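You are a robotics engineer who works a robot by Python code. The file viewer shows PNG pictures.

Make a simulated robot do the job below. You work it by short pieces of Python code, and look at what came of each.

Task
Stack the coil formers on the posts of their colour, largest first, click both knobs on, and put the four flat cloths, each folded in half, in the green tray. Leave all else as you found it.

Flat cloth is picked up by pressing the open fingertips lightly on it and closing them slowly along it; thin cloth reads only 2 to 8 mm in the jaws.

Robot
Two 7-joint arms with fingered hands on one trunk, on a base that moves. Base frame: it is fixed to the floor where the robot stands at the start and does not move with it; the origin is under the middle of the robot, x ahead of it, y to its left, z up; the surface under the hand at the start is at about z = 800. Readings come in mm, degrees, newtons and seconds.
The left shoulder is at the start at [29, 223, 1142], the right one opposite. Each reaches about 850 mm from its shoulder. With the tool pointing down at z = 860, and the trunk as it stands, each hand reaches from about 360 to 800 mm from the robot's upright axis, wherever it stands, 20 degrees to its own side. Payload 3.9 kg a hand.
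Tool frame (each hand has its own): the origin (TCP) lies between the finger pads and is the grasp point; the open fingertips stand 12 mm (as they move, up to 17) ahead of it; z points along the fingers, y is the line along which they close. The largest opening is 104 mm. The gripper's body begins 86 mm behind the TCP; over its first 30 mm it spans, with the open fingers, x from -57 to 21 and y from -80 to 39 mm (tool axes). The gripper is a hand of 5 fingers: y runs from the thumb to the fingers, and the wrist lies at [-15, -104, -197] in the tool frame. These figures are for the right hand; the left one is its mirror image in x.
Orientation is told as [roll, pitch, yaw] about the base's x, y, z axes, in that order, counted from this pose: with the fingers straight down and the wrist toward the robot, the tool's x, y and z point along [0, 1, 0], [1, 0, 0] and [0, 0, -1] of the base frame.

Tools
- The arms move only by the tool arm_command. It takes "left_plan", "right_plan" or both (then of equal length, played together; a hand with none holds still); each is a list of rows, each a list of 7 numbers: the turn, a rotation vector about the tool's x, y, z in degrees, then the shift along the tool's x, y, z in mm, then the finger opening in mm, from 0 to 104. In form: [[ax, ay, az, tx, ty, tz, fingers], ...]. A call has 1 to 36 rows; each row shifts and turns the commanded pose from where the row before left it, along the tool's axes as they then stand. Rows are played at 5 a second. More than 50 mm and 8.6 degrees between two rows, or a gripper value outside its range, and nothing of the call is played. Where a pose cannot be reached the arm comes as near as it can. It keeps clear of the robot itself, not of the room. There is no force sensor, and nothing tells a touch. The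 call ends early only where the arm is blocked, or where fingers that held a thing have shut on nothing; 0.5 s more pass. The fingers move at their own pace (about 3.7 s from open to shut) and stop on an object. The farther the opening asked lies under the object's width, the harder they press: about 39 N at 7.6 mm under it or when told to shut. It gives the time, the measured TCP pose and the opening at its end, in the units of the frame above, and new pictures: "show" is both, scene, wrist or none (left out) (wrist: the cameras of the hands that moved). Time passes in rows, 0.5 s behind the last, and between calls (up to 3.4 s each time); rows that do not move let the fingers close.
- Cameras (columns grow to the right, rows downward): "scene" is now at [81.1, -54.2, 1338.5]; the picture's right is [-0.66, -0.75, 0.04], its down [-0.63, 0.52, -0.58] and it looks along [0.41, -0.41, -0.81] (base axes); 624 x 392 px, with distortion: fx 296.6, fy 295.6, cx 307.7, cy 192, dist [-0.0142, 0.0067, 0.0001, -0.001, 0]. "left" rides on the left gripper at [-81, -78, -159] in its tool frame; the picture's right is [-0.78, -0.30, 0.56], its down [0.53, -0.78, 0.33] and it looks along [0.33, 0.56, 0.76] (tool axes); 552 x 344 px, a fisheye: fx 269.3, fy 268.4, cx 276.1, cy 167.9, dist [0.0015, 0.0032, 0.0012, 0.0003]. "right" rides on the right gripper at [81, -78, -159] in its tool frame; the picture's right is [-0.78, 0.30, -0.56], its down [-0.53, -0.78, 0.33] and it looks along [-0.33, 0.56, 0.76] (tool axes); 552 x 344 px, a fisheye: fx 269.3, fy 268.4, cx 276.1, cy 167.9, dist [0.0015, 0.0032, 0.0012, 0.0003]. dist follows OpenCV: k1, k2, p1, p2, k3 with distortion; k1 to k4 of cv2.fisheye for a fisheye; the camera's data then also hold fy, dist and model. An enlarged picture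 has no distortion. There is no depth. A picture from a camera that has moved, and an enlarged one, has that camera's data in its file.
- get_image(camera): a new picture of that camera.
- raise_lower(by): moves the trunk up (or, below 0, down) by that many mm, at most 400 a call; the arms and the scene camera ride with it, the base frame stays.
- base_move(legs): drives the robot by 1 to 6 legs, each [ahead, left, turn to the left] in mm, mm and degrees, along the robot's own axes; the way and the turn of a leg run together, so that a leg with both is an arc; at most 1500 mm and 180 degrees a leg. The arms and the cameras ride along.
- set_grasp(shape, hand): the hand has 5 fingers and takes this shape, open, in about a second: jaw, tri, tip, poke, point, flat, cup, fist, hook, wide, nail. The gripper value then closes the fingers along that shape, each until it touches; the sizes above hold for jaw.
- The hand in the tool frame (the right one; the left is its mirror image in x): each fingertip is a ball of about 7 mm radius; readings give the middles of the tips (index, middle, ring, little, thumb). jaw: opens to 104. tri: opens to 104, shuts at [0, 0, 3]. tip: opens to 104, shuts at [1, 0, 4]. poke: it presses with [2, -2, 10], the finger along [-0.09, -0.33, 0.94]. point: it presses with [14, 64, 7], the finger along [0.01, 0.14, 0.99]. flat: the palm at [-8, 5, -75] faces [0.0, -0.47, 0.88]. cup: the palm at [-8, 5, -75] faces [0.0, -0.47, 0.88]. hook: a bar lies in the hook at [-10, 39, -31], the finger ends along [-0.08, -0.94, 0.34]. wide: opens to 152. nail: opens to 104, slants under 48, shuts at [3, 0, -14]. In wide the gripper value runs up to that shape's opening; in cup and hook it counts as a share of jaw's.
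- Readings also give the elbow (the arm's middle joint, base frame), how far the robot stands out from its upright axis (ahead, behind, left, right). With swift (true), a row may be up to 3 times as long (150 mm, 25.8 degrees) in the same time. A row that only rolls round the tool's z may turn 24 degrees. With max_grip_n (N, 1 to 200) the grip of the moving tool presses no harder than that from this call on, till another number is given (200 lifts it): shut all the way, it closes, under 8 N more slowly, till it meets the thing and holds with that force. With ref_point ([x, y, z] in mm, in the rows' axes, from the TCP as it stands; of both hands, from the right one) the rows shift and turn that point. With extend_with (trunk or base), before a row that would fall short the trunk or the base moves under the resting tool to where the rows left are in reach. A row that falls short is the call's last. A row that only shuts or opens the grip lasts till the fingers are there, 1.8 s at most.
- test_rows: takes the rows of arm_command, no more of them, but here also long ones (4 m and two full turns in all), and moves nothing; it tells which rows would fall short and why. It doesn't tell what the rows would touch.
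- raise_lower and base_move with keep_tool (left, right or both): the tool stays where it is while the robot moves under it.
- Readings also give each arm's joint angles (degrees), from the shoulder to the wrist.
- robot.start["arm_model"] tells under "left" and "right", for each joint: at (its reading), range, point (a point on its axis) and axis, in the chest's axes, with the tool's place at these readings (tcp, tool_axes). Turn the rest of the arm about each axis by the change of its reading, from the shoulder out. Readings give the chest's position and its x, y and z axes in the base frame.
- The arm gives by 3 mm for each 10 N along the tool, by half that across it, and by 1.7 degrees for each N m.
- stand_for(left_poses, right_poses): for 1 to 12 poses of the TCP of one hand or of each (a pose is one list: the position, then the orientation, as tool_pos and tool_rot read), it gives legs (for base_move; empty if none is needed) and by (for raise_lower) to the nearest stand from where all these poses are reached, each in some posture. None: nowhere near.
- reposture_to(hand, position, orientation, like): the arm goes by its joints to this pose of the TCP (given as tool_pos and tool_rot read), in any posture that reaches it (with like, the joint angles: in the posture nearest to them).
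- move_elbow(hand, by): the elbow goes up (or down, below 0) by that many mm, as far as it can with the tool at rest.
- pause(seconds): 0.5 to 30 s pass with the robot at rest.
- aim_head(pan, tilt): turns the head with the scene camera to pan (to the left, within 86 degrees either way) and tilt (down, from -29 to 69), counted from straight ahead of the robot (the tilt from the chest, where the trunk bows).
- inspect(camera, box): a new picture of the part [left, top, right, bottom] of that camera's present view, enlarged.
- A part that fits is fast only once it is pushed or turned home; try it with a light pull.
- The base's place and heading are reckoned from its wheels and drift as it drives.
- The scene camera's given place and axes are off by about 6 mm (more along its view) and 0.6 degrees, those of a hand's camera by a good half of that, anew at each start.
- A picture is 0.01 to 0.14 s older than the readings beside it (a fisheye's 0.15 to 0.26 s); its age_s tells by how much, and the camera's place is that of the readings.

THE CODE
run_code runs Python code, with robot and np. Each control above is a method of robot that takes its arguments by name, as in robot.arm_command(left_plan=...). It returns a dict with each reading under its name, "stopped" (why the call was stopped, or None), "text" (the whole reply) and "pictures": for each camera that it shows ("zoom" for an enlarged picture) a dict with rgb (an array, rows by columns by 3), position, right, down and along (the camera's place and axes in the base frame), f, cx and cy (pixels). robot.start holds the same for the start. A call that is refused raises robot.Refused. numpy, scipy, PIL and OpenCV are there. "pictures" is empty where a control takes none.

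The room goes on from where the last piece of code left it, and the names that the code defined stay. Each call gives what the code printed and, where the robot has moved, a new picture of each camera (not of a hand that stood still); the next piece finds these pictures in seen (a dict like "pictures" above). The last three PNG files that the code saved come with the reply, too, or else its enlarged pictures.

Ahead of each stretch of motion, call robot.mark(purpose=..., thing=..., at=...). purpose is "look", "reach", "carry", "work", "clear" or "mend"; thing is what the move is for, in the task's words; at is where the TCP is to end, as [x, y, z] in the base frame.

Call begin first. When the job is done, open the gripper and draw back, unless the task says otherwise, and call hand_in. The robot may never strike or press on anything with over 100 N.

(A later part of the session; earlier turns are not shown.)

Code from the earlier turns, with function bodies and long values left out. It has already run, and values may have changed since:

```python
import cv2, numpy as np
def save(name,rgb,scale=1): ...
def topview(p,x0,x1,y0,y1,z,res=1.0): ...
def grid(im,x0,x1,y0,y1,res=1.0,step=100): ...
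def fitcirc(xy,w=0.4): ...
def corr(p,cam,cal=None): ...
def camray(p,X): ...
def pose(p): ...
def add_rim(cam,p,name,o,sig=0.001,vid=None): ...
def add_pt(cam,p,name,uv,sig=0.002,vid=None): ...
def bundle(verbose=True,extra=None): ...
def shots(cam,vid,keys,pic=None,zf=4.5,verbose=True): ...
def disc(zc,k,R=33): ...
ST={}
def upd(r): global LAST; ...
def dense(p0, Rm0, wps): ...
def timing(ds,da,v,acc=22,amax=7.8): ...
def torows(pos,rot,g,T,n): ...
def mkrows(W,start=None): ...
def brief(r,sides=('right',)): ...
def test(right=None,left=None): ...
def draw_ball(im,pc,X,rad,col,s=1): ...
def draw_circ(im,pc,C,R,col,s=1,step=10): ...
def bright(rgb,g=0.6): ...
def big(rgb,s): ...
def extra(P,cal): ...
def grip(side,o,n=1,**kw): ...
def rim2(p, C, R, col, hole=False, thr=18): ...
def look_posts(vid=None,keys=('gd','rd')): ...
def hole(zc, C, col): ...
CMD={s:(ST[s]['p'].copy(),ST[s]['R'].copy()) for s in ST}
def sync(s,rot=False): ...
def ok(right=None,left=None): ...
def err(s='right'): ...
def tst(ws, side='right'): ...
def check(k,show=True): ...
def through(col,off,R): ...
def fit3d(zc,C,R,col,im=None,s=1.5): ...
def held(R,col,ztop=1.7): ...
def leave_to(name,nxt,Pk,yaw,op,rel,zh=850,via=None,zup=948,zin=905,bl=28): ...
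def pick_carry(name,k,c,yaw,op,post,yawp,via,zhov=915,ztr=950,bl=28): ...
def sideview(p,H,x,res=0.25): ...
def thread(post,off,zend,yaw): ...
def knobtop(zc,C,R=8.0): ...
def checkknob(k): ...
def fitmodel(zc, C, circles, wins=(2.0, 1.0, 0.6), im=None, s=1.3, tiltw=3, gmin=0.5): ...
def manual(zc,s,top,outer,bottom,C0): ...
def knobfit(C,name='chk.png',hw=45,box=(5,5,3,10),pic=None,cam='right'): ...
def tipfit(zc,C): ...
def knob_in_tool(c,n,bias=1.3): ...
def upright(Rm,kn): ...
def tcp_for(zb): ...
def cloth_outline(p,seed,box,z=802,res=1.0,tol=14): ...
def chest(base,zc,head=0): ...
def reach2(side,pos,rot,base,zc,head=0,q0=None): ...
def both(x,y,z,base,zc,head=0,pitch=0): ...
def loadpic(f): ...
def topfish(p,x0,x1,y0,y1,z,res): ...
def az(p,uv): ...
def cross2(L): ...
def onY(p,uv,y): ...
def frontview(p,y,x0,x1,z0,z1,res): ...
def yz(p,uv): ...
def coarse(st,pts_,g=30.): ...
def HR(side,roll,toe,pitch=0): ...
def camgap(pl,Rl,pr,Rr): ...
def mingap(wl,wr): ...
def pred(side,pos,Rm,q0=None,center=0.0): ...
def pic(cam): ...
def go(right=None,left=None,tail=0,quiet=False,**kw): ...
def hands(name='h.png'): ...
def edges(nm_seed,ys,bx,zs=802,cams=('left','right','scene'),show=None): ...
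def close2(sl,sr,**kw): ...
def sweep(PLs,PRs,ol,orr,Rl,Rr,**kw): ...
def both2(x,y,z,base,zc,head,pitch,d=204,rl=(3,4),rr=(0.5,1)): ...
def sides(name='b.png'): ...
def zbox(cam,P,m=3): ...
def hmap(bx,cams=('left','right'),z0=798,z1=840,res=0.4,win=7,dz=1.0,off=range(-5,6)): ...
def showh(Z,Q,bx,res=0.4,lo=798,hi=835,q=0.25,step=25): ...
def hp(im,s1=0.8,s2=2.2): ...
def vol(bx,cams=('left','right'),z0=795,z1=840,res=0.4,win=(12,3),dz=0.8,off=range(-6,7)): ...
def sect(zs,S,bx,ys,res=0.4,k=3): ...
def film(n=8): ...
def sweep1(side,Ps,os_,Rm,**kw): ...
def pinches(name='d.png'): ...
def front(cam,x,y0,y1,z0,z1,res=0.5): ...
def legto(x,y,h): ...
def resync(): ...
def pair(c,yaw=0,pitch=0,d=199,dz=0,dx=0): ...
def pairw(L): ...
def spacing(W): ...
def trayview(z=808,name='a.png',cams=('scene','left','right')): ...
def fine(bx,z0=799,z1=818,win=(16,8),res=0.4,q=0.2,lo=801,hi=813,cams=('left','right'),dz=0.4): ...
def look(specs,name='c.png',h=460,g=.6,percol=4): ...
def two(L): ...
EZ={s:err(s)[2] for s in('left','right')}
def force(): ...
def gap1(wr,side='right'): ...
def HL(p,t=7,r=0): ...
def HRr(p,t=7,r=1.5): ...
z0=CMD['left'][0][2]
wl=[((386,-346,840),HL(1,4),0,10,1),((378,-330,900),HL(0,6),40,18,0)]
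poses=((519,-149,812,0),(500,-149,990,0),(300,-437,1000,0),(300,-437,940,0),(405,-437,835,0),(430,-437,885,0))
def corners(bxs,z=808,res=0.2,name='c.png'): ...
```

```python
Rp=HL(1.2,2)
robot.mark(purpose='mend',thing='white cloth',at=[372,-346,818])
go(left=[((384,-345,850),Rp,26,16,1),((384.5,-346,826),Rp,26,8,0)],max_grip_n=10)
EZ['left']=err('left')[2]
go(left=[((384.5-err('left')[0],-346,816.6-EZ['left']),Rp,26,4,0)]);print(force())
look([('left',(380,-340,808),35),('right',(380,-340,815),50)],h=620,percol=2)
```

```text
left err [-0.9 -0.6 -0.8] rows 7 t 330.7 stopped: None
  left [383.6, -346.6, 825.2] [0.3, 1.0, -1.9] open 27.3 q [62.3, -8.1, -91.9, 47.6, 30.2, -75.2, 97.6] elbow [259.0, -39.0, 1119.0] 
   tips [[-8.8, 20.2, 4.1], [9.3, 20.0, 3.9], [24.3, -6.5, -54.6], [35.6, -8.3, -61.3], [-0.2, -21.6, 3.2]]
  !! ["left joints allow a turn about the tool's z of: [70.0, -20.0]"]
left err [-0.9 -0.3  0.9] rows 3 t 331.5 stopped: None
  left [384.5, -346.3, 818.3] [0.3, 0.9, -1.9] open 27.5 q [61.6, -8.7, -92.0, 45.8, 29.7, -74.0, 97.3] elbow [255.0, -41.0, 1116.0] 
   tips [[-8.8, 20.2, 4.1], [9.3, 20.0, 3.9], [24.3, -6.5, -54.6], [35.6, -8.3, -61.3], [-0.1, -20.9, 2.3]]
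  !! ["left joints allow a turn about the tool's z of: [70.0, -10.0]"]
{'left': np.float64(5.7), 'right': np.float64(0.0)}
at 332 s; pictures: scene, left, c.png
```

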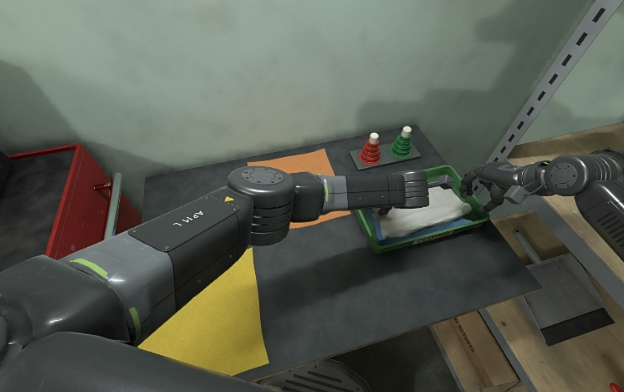

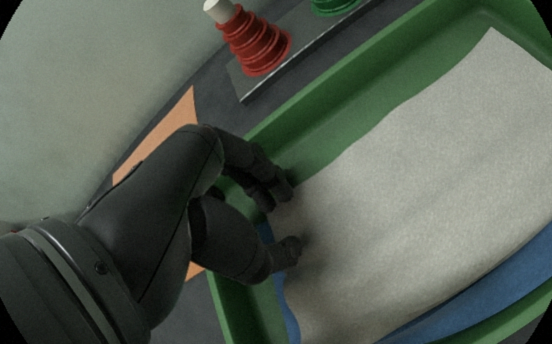

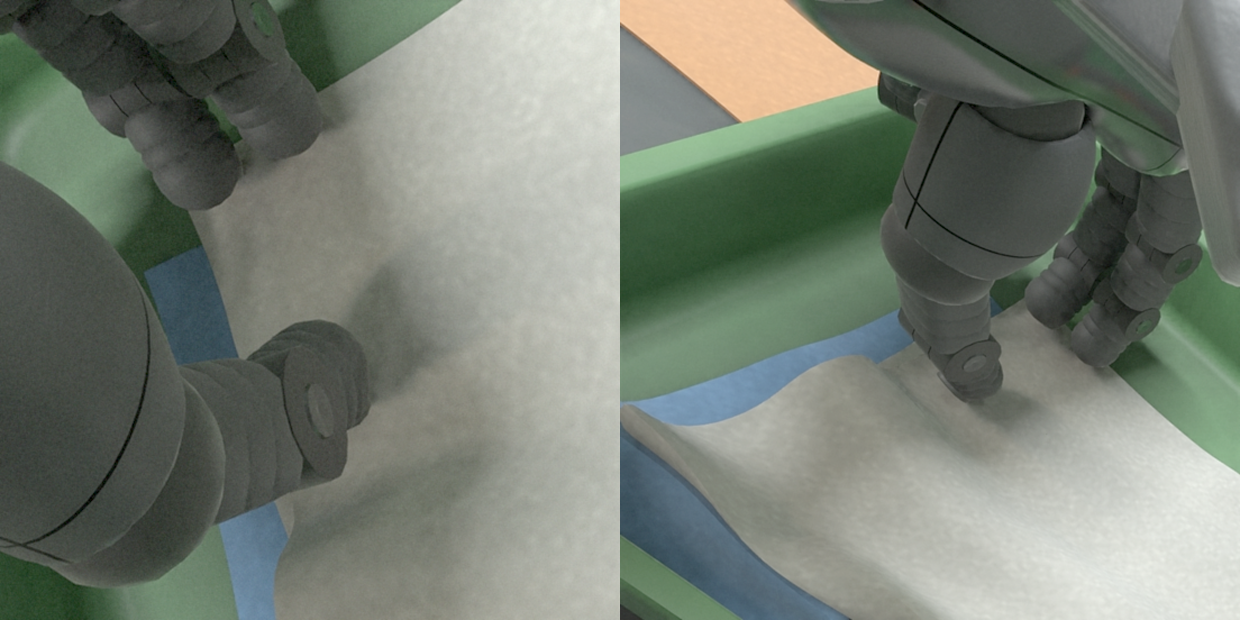

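```python
import inspect
print(CMD, ST, EZ)
trayview(812,cams=('scene','left','right'))
pinches()
```

```text
{'left': (array([ 385.4, -346. ,  817.4]), array([[ 0.,  1., -0.],
       [ 1., -0.,  0.],
       [-0., -0., -1.]])), 'right': (array([ 285., -531.,  905.]), array([[-0.1,  1. ,  0. ],
       [ 1. ,  0.1,  0. ],
       [ 0. ,  0. , -1. ]]))} {'left': {'p': array([ 384.5, -346.3,  818.3]), 'R': array([[ 0.,  1., -0.],
       [ 1., -0.,  0.],
       [ 0., -0., -1.]]), 'o': 27.5, 'q': [61.6, -8.7, -92.0, 45.8, 29.7, -74.0, 97.3], 'tips': array([[ -8.8,  20.2,   4.1],
       [  9.3,  20. ,   3.9],
       [ 24.3,  -6.5, -54.6],
       [ 35.6,  -8.3, -61.3],
       [ -0.1, -20.9,   2.3]])}, 'right': {'p': array([ 283.5, -533.3,  904.8]), 'R': array([[-0.1,  1. ,  0. ],
       [ 1. ,  0.1,  0. ],
       [ 0. ,  0. , -1. ]]), 'o': 33.4, 'q': [47.6, 44.5, -51.2, 78.8, 69.9, -53.7, -15.5], 'tips': array([[  9. ,  24.4,   3.7],
       [ -9.4,  25.5,   3.7],
       [-24.9,  -6.5, -56. ],
       [-35.7,  -8.3, -61.7],
       [ -0.1, -25.7,   3. ]])}} {'left': np.float64(-0.7999999999999545), 'right': np.float64(-0.20000000000004547)}
at 332 s; pictures: a.png, d.png
```

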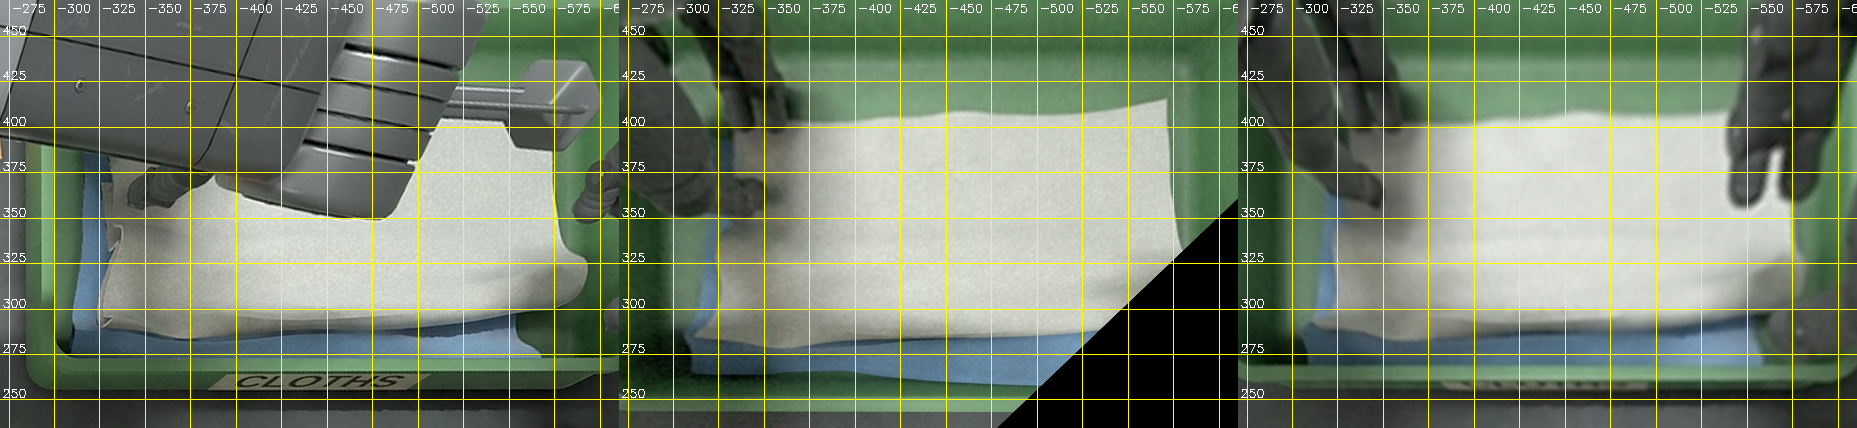

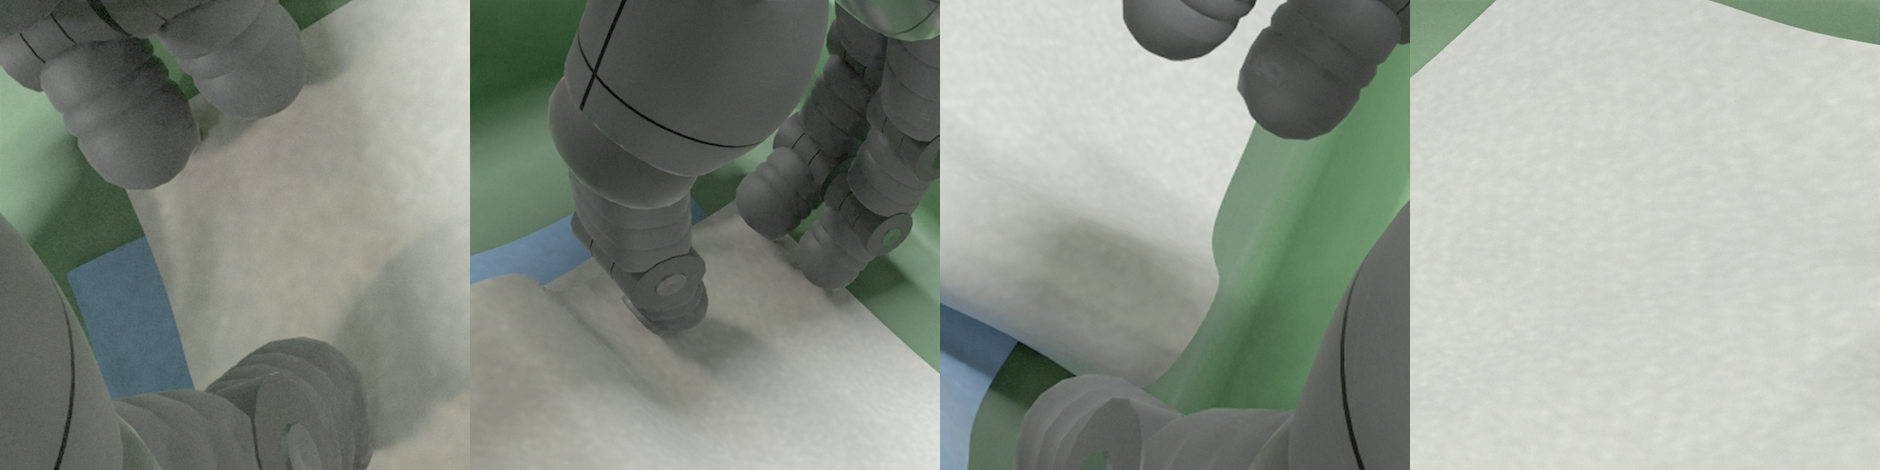

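```python
robot.mark(purpose='mend',thing='white cloth',at=[373,-346,817])
Ps=[[385.4,-346,816.2],[383,-346,816.3],[380.5,-346,816.5],[378,-346,816.7],[375.5,-346,817.0],[373,-346,817.3],[373,-346,817.3]]
Rs=[HL(p,2) for p in(4.2,4.2,4.0,3.5,3,2.5,2.5)]
r=sweep1('left',Ps,[26,21,16,11,6,0,0],Rs,max_grip_n=10)
print(force())
trayview(812,cams=('scene','left','right'))
pinches()
```

```text
t 333.4 stopped: None
  left [372.0, -346.6, 817.5] [0.0, 2.5, -2.0] open 12.4 q [61.1, -8.2, -91.2, 48.0, 30.1, -75.1, 97.5] elbow [256.0, -38.0, 1114.0] 
   tips [[-8.1, 10.1, 2.2], [9.2, 10.4, 2.5], [26.2, -6.3, -64.9], [36.3, -6.3, -70.4], [-1.8, -6.9, 0.9]]
  !! ["left joints allow a turn about the tool's z of: [70.0, -20.0]"]
err [-1.  -0.6  0.2]
{'left': np.float64(3.3), 'right': np.float64(-0.7)}
at 334 s; pictures: scene, left, a.png, d.png
```

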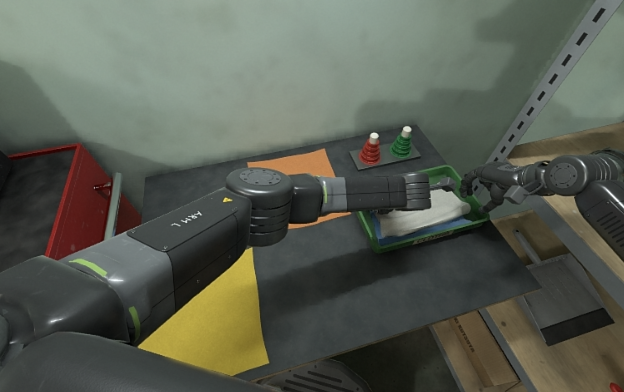

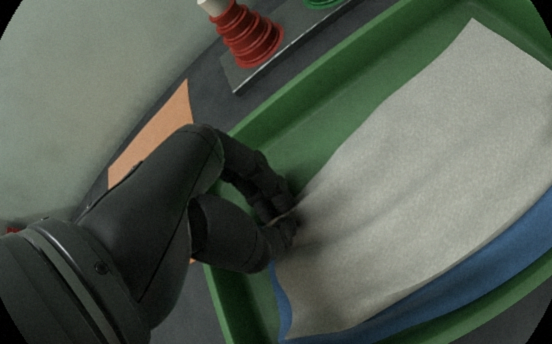

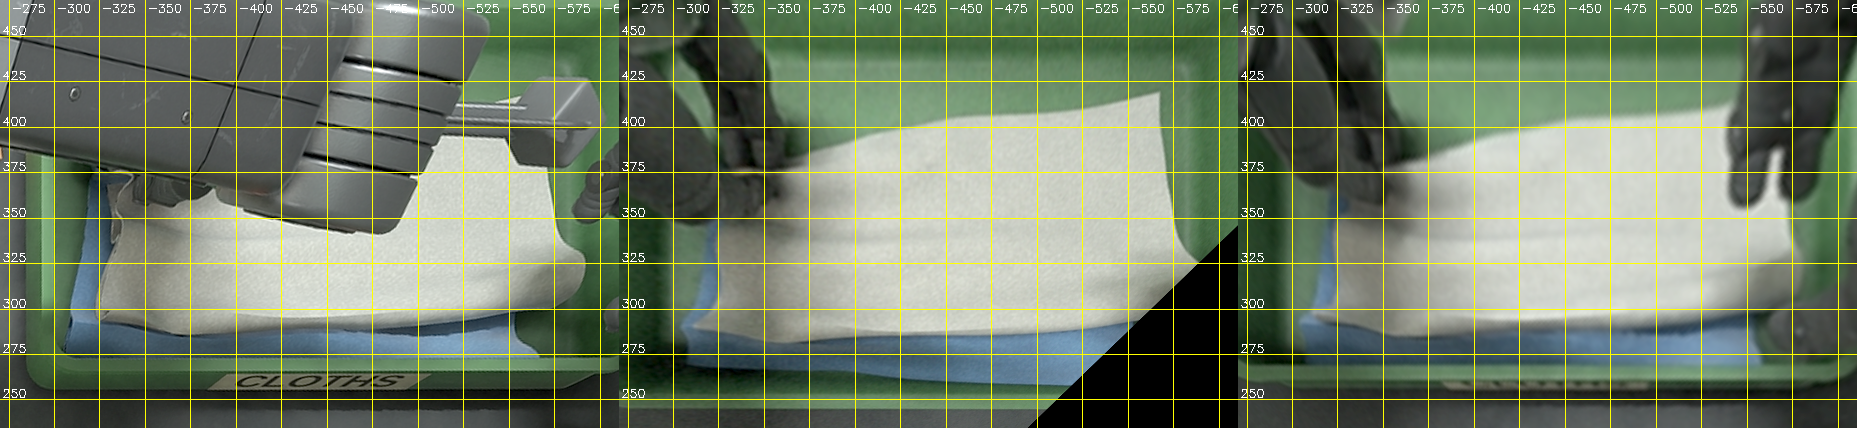

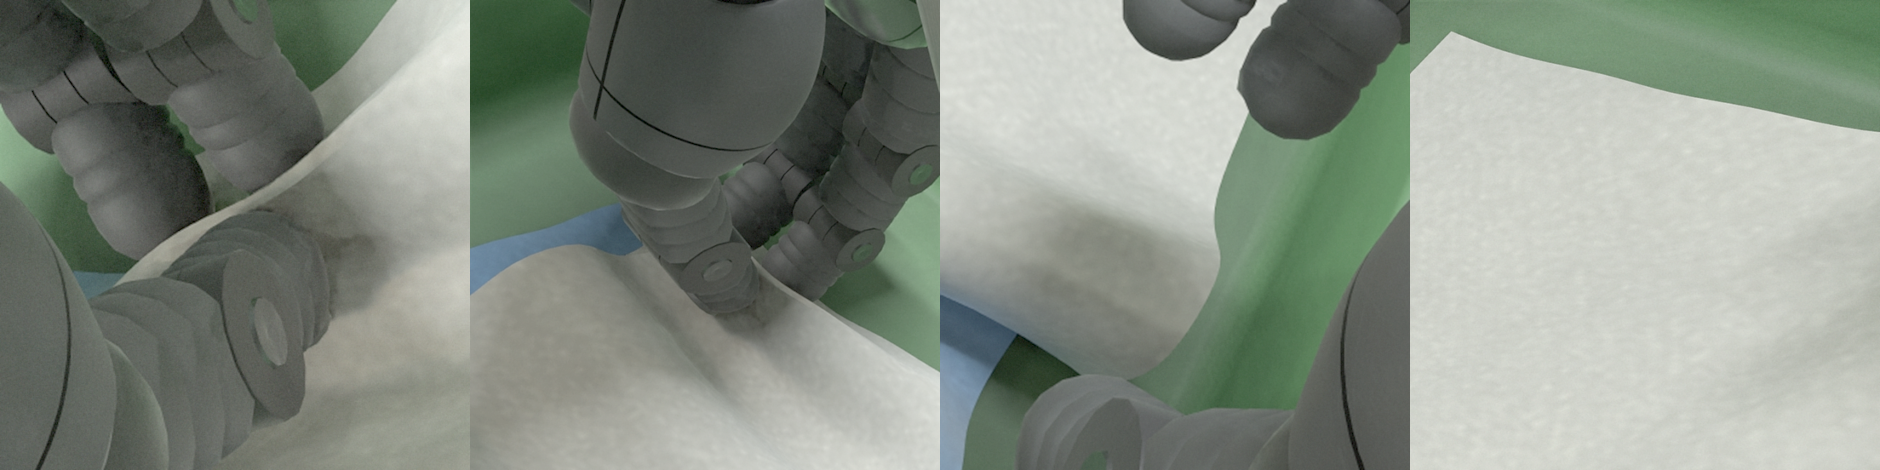

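```python
robot.mark(purpose='clear',thing='white cloth',at=[355,-340,885])
Ps=[[370,-346,818],[366,-346,819.5],[361,-346,821.5],[356,-346,826],[353,-345,840],[353,-343,865],[355,-340,885]]
Rs=[HL(p,2) for p in(4,5.5,7,7,7,7,7)]
r=sweep1('left',Ps,[18,24,28,30,34,38,42],Rs,max_grip_n=10)
trayview(810,cams=('scene','left','right'))
corners([('left',(335,425,-400,-300)),('right',(335,425,-400,-300))],810)
```

```text
t 335.4 stopped: None
  left [353.4, -339.9, 884.5] [0.0, 6.6, -2.0] open 41.6 q [66.3, -2.7, -87.0, 63.3, 36.5, -86.1, 97.3] elbow [287.0, -20.0, 1139.0] 
   tips [[-8.7, 27.4, 4.0], [8.6, 27.9, 4.0], [25.2, -6.8, -56.6], [36.9, -9.4, -62.0], [-0.6, -28.9, 3.1]]
  !! ["left joints allow a turn about the tool's z of: [130.0, -30.0]"]
err [-1.6  0.1 -0.5]
at 335 s; pictures: scene, left, a.png, c.png
```

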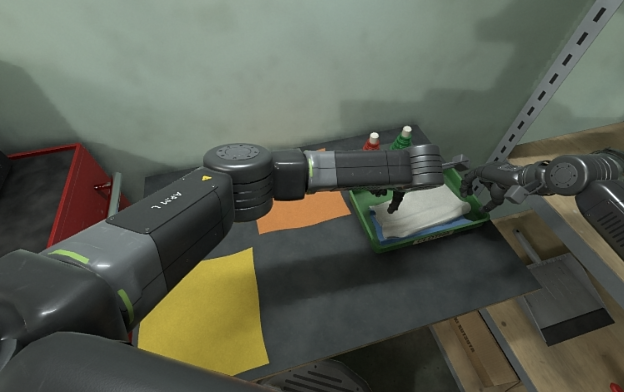

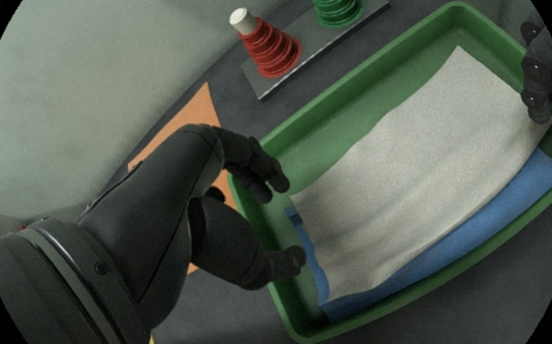

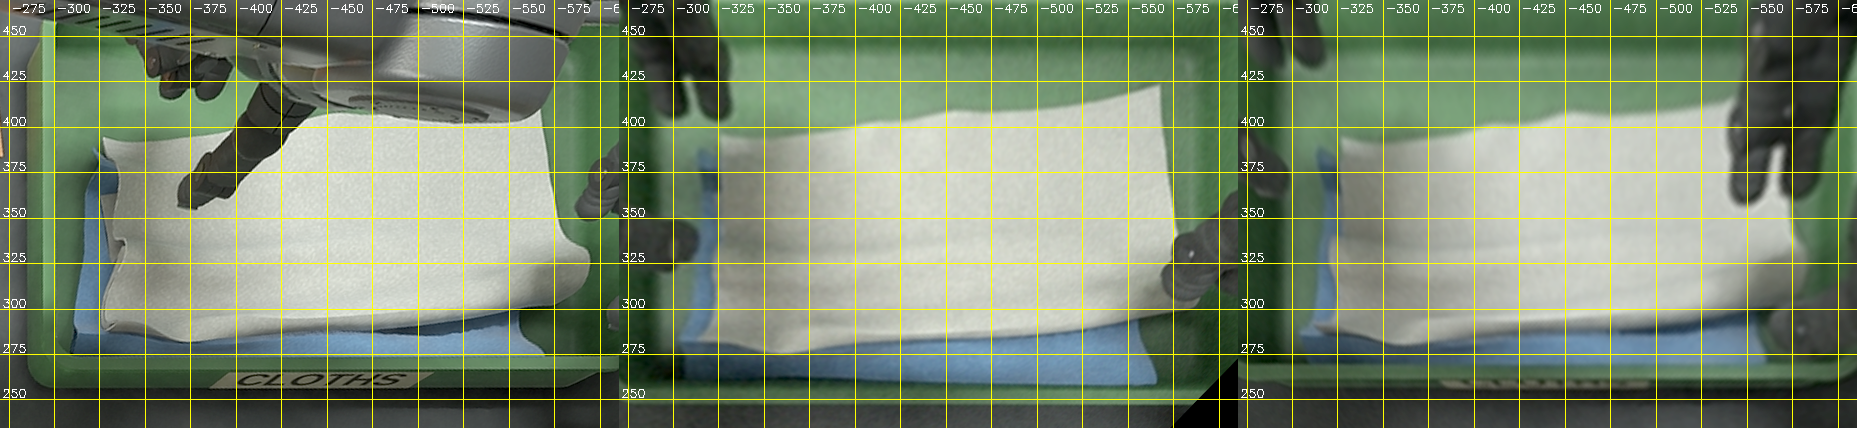

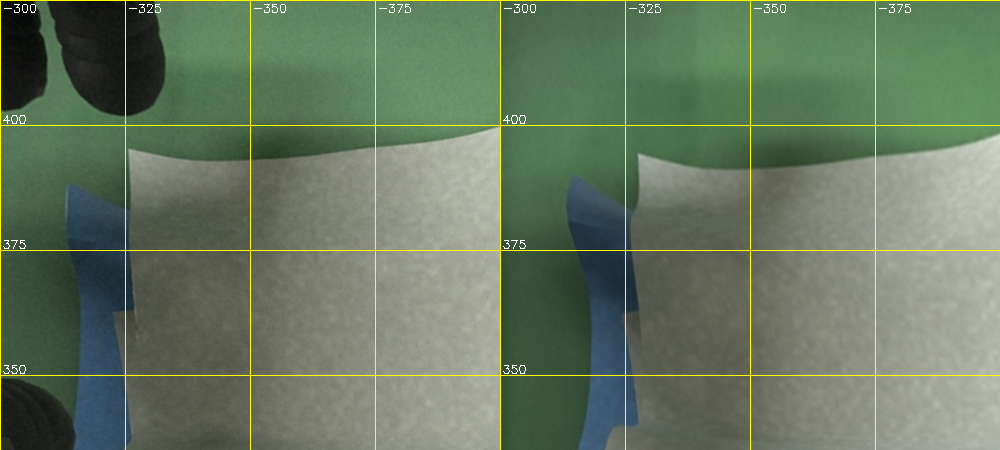

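```python
ims=[]
for cam,C in (('scene',[[275,-300,805],[405,-300,805],[275,-360,835],[405,-360,835]]),('right',[[280,-540,805],[430,-540,805],[280,-600,835],[430,-600,835]])):
    z=zbox(cam,C,2);im=bright(z['rgb'],.8);s=800/im.shape[0];ims.append(cv2.resize(im,None,fx=s,fy=s,interpolation=cv2.INTER_CUBIC)[:800])
save('a.png',ims[0]);save('b.png',ims[1])
corners([('left',(370,440,-600,-520)),('right',(370,440,-600,-520)),('scene',(370,440,-600,-520))],808)
```

```text
at 335 s; pictures: a.png, b.png, c.png
```

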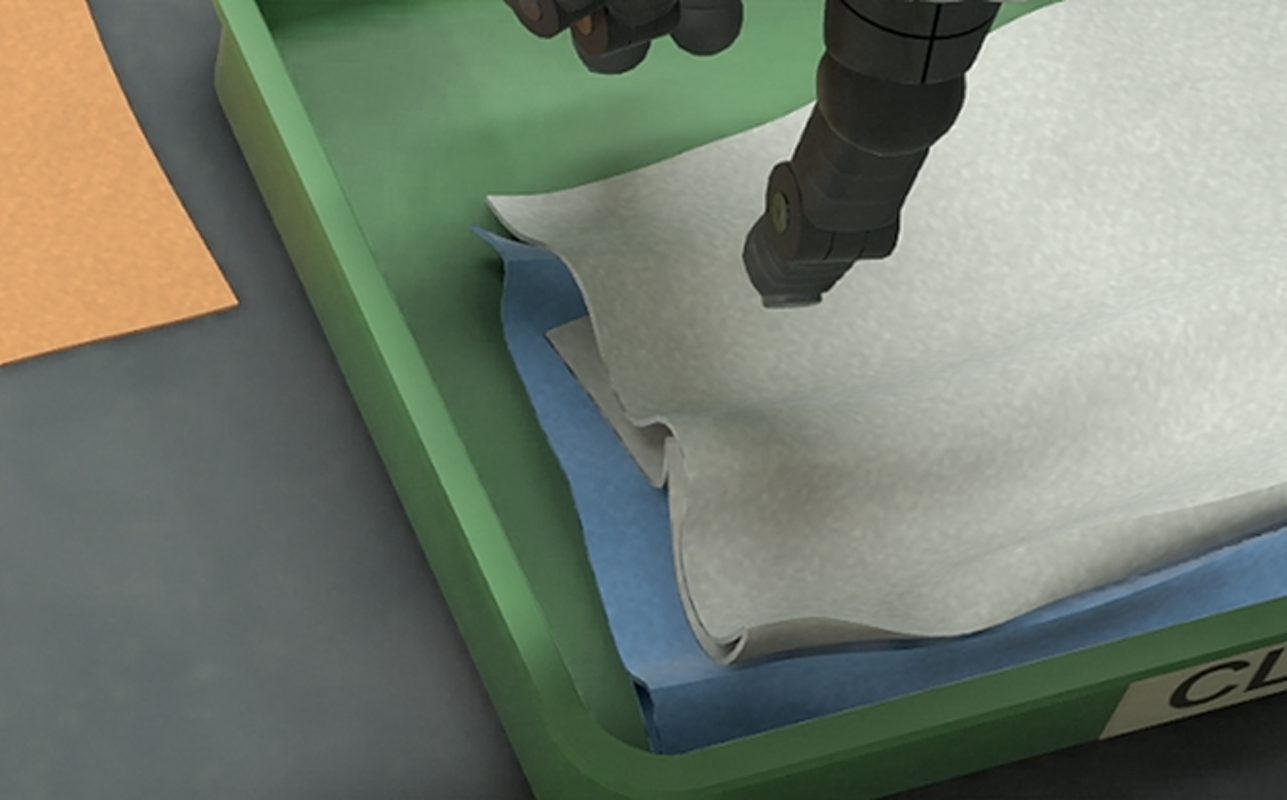

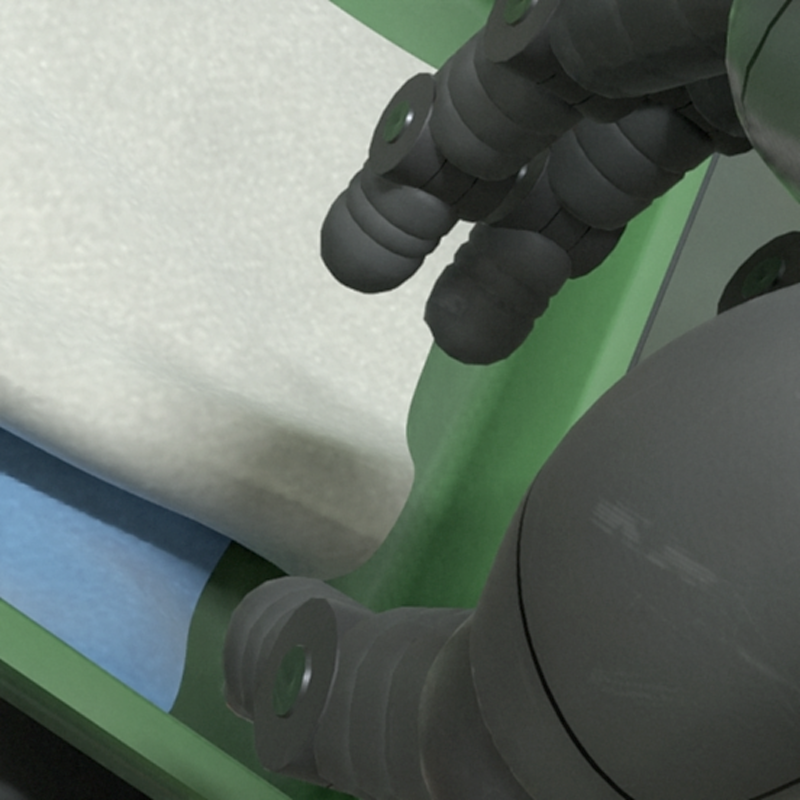

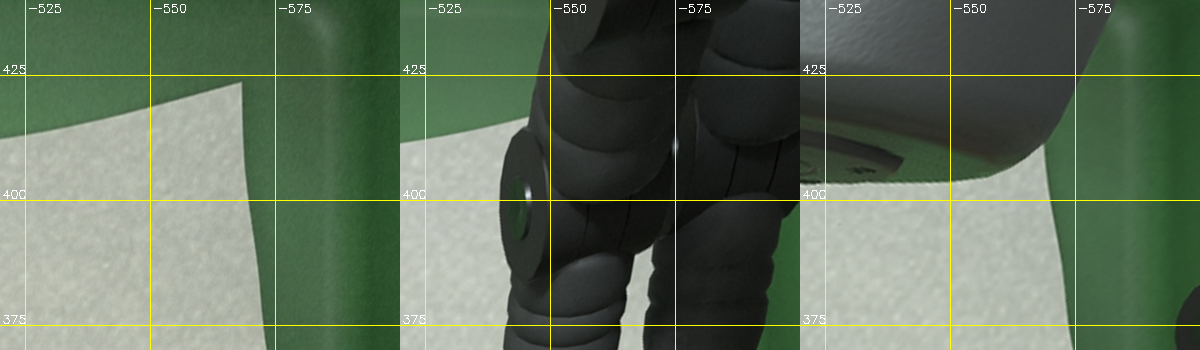

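```python
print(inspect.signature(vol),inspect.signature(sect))
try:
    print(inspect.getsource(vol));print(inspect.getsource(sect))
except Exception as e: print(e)
ims=[]
for cam in('left','scene'):
    z=zbox(cam,[[285,-530,805],[430,-530,805],[285,-600,840],[430,-600,840]],2);im=bright(z['rgb'],1.3);s=700/im.shape[0];ims.append(cv2.resize(im,None,fx=s,fy=s,interpolation=cv2.INTER_CUBIC)[:700])
save('a.png',np.hstack(ims))
for c in('left','right','scene'):print(c,pic(c)['position'])
```

```text
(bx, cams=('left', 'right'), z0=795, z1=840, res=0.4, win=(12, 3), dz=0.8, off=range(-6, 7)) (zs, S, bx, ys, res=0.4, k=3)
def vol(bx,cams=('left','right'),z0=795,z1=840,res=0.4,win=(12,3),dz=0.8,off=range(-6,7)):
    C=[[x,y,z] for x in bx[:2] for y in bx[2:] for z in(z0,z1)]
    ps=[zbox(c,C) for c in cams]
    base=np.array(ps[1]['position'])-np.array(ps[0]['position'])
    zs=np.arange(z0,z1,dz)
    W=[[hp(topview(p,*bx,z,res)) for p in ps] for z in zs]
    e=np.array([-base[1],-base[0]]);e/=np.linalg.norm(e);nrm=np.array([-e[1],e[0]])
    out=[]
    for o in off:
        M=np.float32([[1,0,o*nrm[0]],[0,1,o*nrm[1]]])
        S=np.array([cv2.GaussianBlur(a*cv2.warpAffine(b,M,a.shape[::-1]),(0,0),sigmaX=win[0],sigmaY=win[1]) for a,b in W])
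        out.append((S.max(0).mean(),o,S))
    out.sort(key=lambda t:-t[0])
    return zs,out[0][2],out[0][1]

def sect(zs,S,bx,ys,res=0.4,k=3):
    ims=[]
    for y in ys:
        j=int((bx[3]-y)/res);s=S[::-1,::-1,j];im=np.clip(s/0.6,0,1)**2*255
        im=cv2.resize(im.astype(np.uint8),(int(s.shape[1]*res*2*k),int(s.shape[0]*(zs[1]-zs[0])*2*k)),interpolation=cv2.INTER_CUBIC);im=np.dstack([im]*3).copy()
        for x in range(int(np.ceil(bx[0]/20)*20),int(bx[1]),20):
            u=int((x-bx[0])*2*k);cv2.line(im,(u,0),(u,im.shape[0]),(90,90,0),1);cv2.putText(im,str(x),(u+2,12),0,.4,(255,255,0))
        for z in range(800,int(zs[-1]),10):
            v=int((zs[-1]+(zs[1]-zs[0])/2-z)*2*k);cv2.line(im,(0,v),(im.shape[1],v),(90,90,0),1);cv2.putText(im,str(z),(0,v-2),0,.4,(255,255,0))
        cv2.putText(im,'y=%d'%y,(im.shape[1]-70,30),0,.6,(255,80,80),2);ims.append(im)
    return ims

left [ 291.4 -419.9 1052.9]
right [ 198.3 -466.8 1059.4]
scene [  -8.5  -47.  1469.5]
at 335 s; pictures: a.png
```

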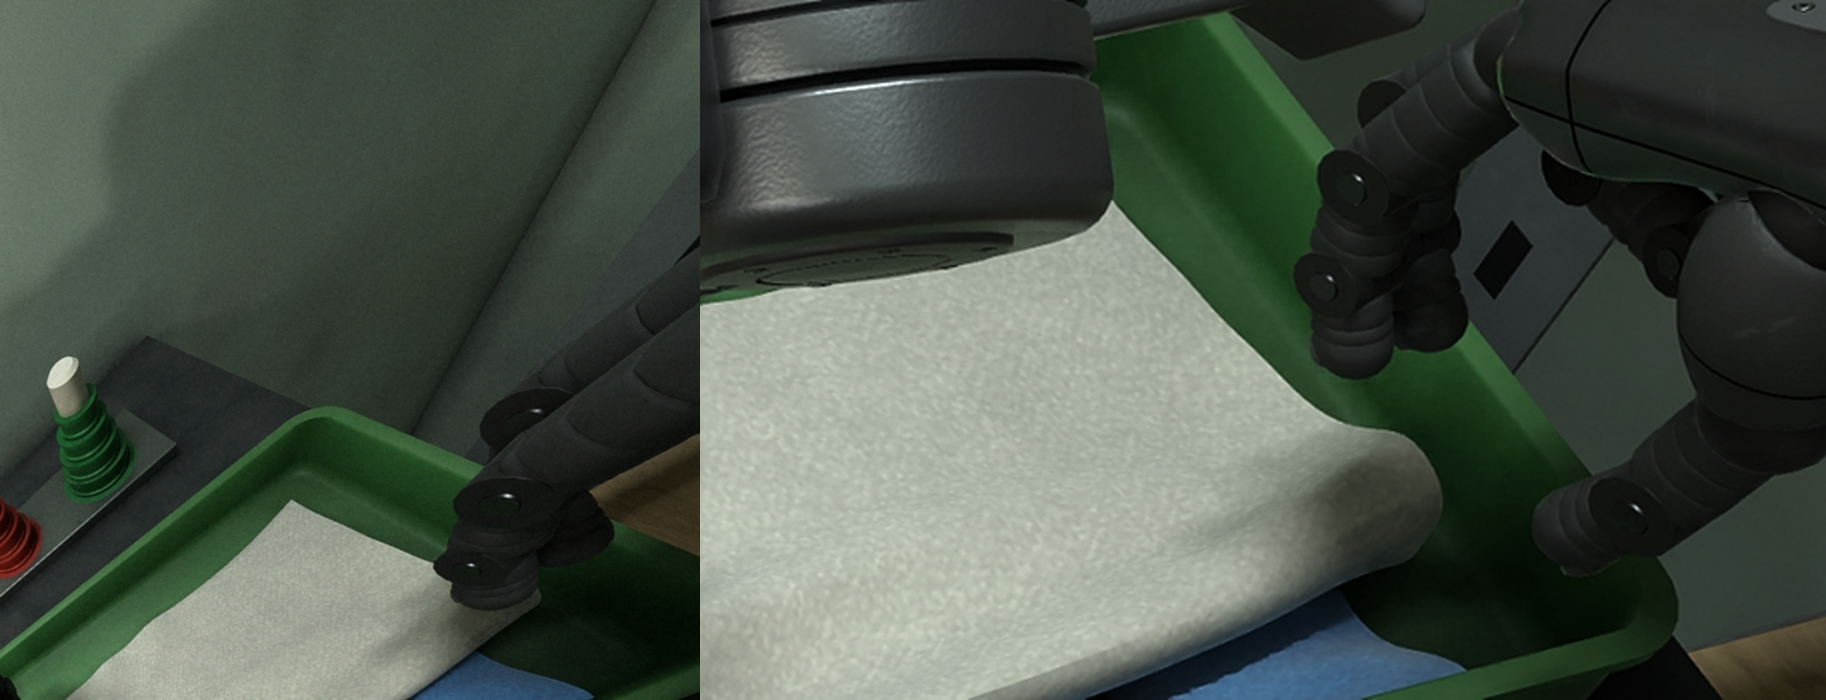

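```python
bx=(255,435,-560,-320)
zs,S,o=vol(bx,('left','right'),798,845);print(o)
ims=sect(zs,S,bx,[-340,-380,-430,-480,-520,-540],k=2.5)
save('a.png',np.vstack([np.hstack(ims[i:i+2]) for i in range(0,6,2)]))
```

```text
0
at 335 s; pictures: a.png
```

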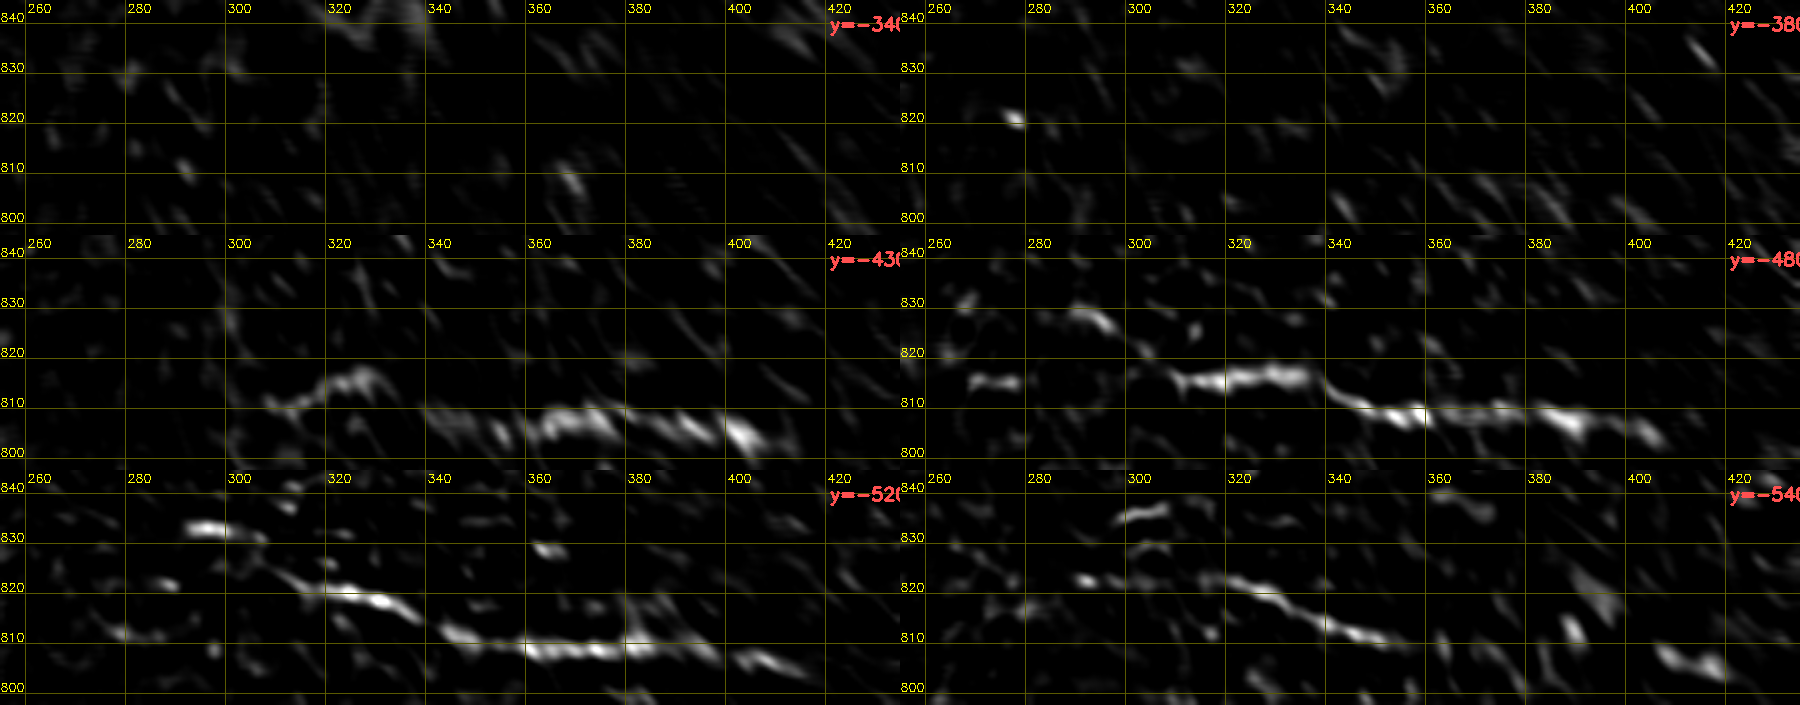

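```python
Rl=HL(6,7);Rr=HRr(6,7,1.5)
tipc=np.array([0,47,3.5])
def tcp_for(tip,R,t=None): return np.array(tip,float)-R@(tipc if t is None else t)
pl=tcp_for([312,-348,846],Rl);pr=tcp_for([321,-534,846],Rr)
print(pl,pr,camgap(pl,Rl,pr,Rr),LAST['right_elbow'])
for s,p,R in(('left',pl,Rl),('right',pr,Rr)):
    for d in([0,0,0],[0,0,-29],[-26,0,-29],[-26,0,40]):
        q,e,P=pred(s,p+d,R);print(s,d,q,round(e,2),P[3],P[5])
wl=[(pl+[5,0,26],Rl,80,14,20),(pl,Rl,80,9,0)];wr=[(pr+[2,0,26],Rr,80,14,20),(pr,Rr,80,9,0)]
print(mingap(wl,wr),ok(left=wl,right=wr),len(mkrows(dict(left=wl,right=wr),CMD)['left_plan']))
print([j['range'] for j in robot.start['arm_model']['left']['joints']] if 'joints' in robot.start['arm_model']['left'] else robot.start['arm_model']['left'].keys())
```

```text
[ 266.  -342.3  854.4] [ 275.  -539.8  854.2] 55.20167798109113 [-119.0, -513.0, 1113.0]
left [0, 0, 0] [ 61.1  -5.4 -92.   71.9  31.7 -89.  104.9] 0.0 [ 267.3  -27.1 1111.3] [ 185.2 -314.6 1061.2]
left [0, 0, -29] [ 58.8  -6.4 -93.6  67.7  30.  -85.3 105.1] 0.0 [ 257.7  -28.1 1099.7] [ 185.2 -314.6 1032.2]
left [-26, 0, -29] [ 57.8  -7.8 -94.5  69.9  29.3 -87.9 107.8] 0.0 [ 250.3  -32.6 1095.7] [ 159.2 -314.6 1032.2]
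left [-26, 0, 40] [ 63.5  -6.1 -90.3  78.6  33.7 -96.3 107.2] 0.0 [ 270.4  -33.5 1123.8] [ 159.2 -314.6 1101.2]
right [0, 0, 0] [ 47.7  40.2 -53.3  68.3  71.8 -55.  -20.9] 0.0 [ -97.9 -503.3 1102. ] [ 194.2 -572.6 1060.2]
right [0, 0, -29] [ 46.2  38.1 -53.7  64.   72.2 -52.  -24.1] 0.0 [ -92.5 -495.1 1091.7] [ 194.2 -572.6 1031.2]
right [-26, 0, -29] [ 43.2  42.6 -53.2  70.1  72.4 -51.4 -22.3] 0.0 [-120.2 -502.9 1092.8] [ 168.2 -572.6 1031.2]
right [-26, 0, 40] [ 47.3  47.  -51.9  78.9  72.5 -58.6 -16.1] 0.0 [-129.6 -519.3 1118.1] [ 168.2 -572.6 1100.2]
51.502661077918965 True 9
dict_keys(['at', 'range', 'point', 'axis', 'slides', 'tcp', 'tool_axes'])
at 335 s; pictures: scene
```

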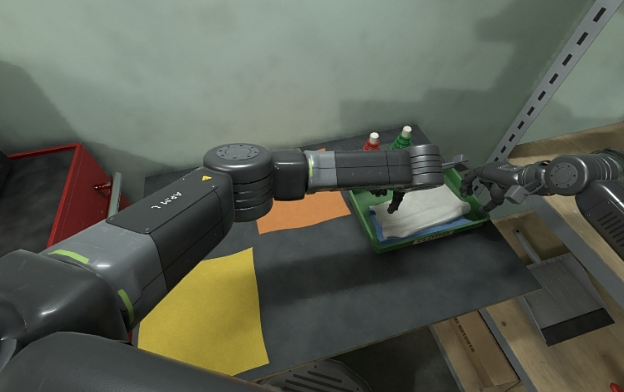

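```python
print(robot.start['arm_model']['left']['range'])
robot.mark(purpose='mend',thing='white cloth',at=[266,-342,825])
r=go(left=wl,right=wr,max_grip_n=10)
for s in('left','right'):
    print(s,ST[s]['p']+ST[s]['tips'][[0,1,4]]@ST[s]['R'].T)
trayview(815,cams=('scene','left','right'))
```

```text
[[-66.0, 170.0], [-23.0, 147.0], [-147.0, 147.0], [2.0, 144.0], [-164.0, 164.0], [-115.0, 115.0], [-172.0, 172.0]]
right err [-1.1 -2.3 -0.5] left err [-1.4 -0.3 -1.5] rows 9 t 337.7 stopped: None
  right [273.9, -542.1, 853.7] [2.4, 5.6, 7.2] open 82.5 q [47.4, 40.1, -52.6, 68.0, 72.0, -55.2, -21.7] elbow [-100.0, -501.0, 1103.0] 
   tips [[9.0, 46.1, 4.0], [-9.2, 46.4, 4.2], [-24.9, -6.5, -56.0], [-35.7, -8.3, -61.7], [0.2, -47.4, 3.8]]
  left [264.6, -342.6, 852.9] [-0.5, 5.9, -7.1] open 79.2 q [60.7, -5.5, -91.8, 71.8, 31.2, -89.2, 104.7] elbow [265.0, -25.0, 1111.0] 
   tips [[-9.2, 45.7, 3.0], [8.2, 47.6, 4.2], [25.2, -6.8, -56.6], [36.9, -9.4, -62.0], [0.1, -47.7, 2.6]]
  !! ["left joints allow a turn about the tool's z of: [80.0, -30.0]", "right joints allow a turn about the tool's z of: [140.0, -50.0]"]
left [[ 308.3 -357.3  845.3]
 [ 312.2 -340.3  843.8]
 [ 217.3 -336.6  855.2]]
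right [[ 317.9 -527.3  845.6]
 [ 320.4 -545.3  844.6]
 [ 226.7 -547.7  854.6]]
at 338 s; pictures: scene, right, left, a.png
```

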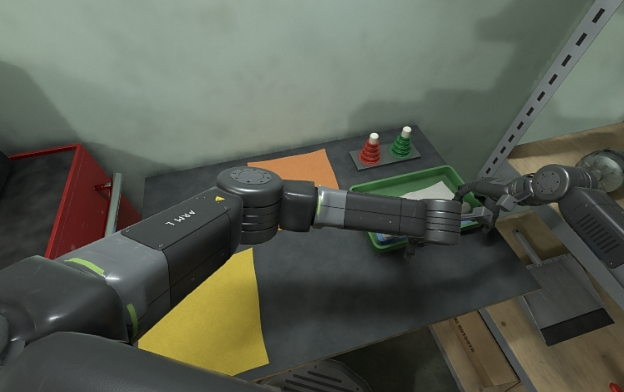

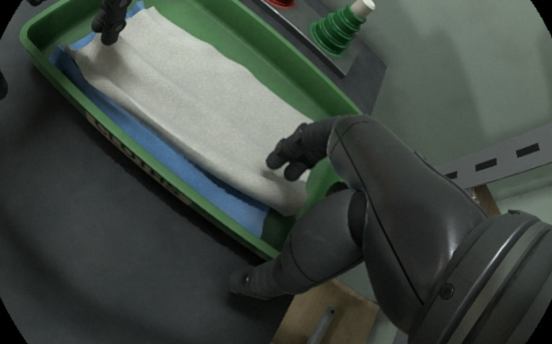

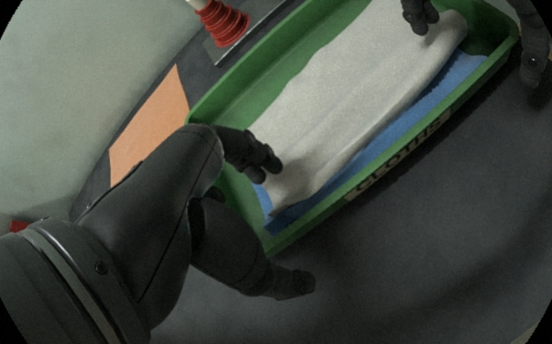

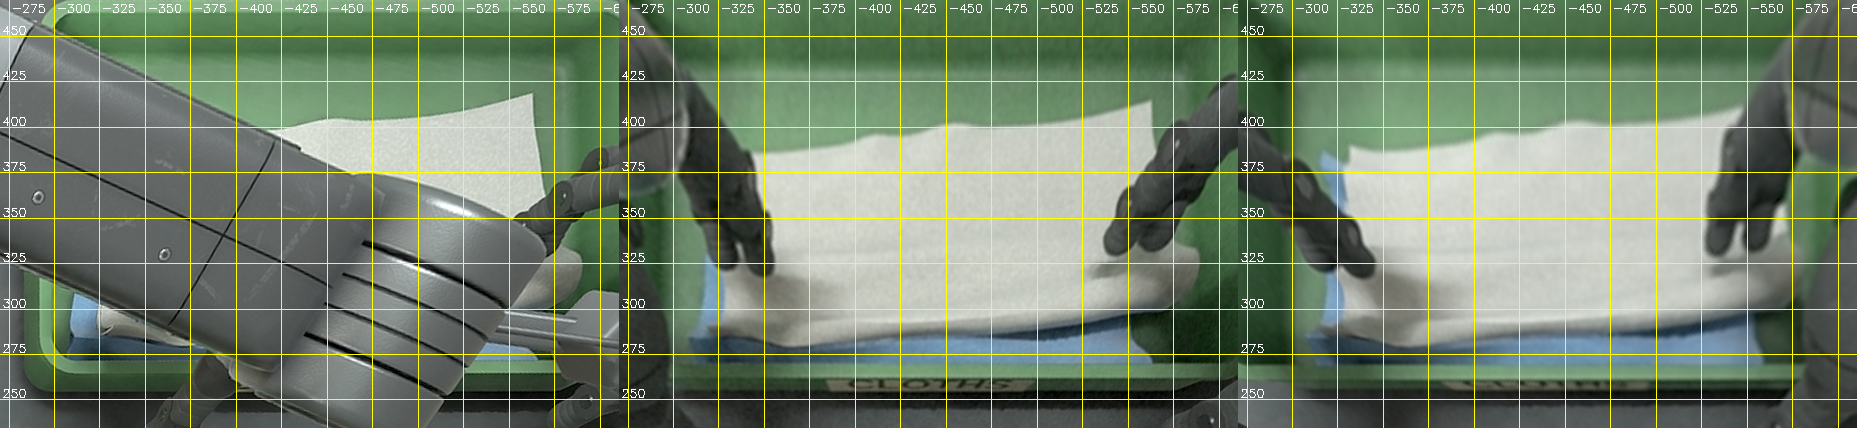

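```python
EZ={'left':err('left')[2],'right':err('right')[2]}
pl1=CMD['left'][0]+[1,0,-28.0];pr1=CMD['right'][0]+[0,0,-28.6]
r=go(left=[(pl1+[0,0,8],Rl,80,12,0),(pl1,Rl,80,4,0)],right=[(pr1+[0,0,8],Rr,80,12,0),(pr1,Rr,80,4,0)],max_grip_n=10)
print(force())
for s in('left','right'):
    print(s,ST[s]['p']+ST[s]['tips'][[0,1,4]]@ST[s]['R'].T)
trayview(812,cams=('left','right'))
look([('left',[312,-345,815],35),('right',[312,-345,815],35),('left',[318,-540,815],35),('right',[318,-540,815],35)])
```

```text
right err [-0.9 -2.2  0.9] left err [-1.6 -0.  -0.9] rows 4 t 338.7 stopped: None
  right [274.1, -542.0, 826.5] [2.5, 5.5, 7.2] open 82.7 q [45.8, 37.9, -52.6, 63.8, 72.2, -52.4, -24.9] elbow [-94.0, -493.0, 1092.0] 
   tips [[9.0, 47.0, 4.2], [-9.2, 46.4, 4.2], [-24.9, -6.5, -56.0], [-35.7, -8.3, -61.7], [0.2, -47.4, 3.8]]
  left [265.4, -342.3, 825.5] [-0.5, 5.8, -7.1] open 79.4 q [58.2, -6.4, -92.9, 67.7, 29.2, -85.7, 104.6] elbow [255.0, -26.0, 1099.0] 
   tips [[-9.2, 45.7, 3.0], [8.2, 47.6, 4.2], [25.2, -6.8, -56.6], [36.9, -9.4, -62.0], [0.1, -47.7, 2.6]]
  !! ["left joints allow a turn about the tool's z of: [80.0, -30.0]", "right joints allow a turn about the tool's z of: [140.0, -40.0]"]
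{'left': np.float64(2.0), 'right': np.float64(4.7)}
left [[ 309.1 -357.   818. ]
 [ 313.  -340.   816.4]
 [ 218.1 -336.3  827.7]]
right [[ 319.  -527.1  818.2]
 [ 320.6 -545.2  817.5]
 [ 226.9 -547.6  827.3]]
at 339 s; pictures: scene, right, left, a.png, c.png
```

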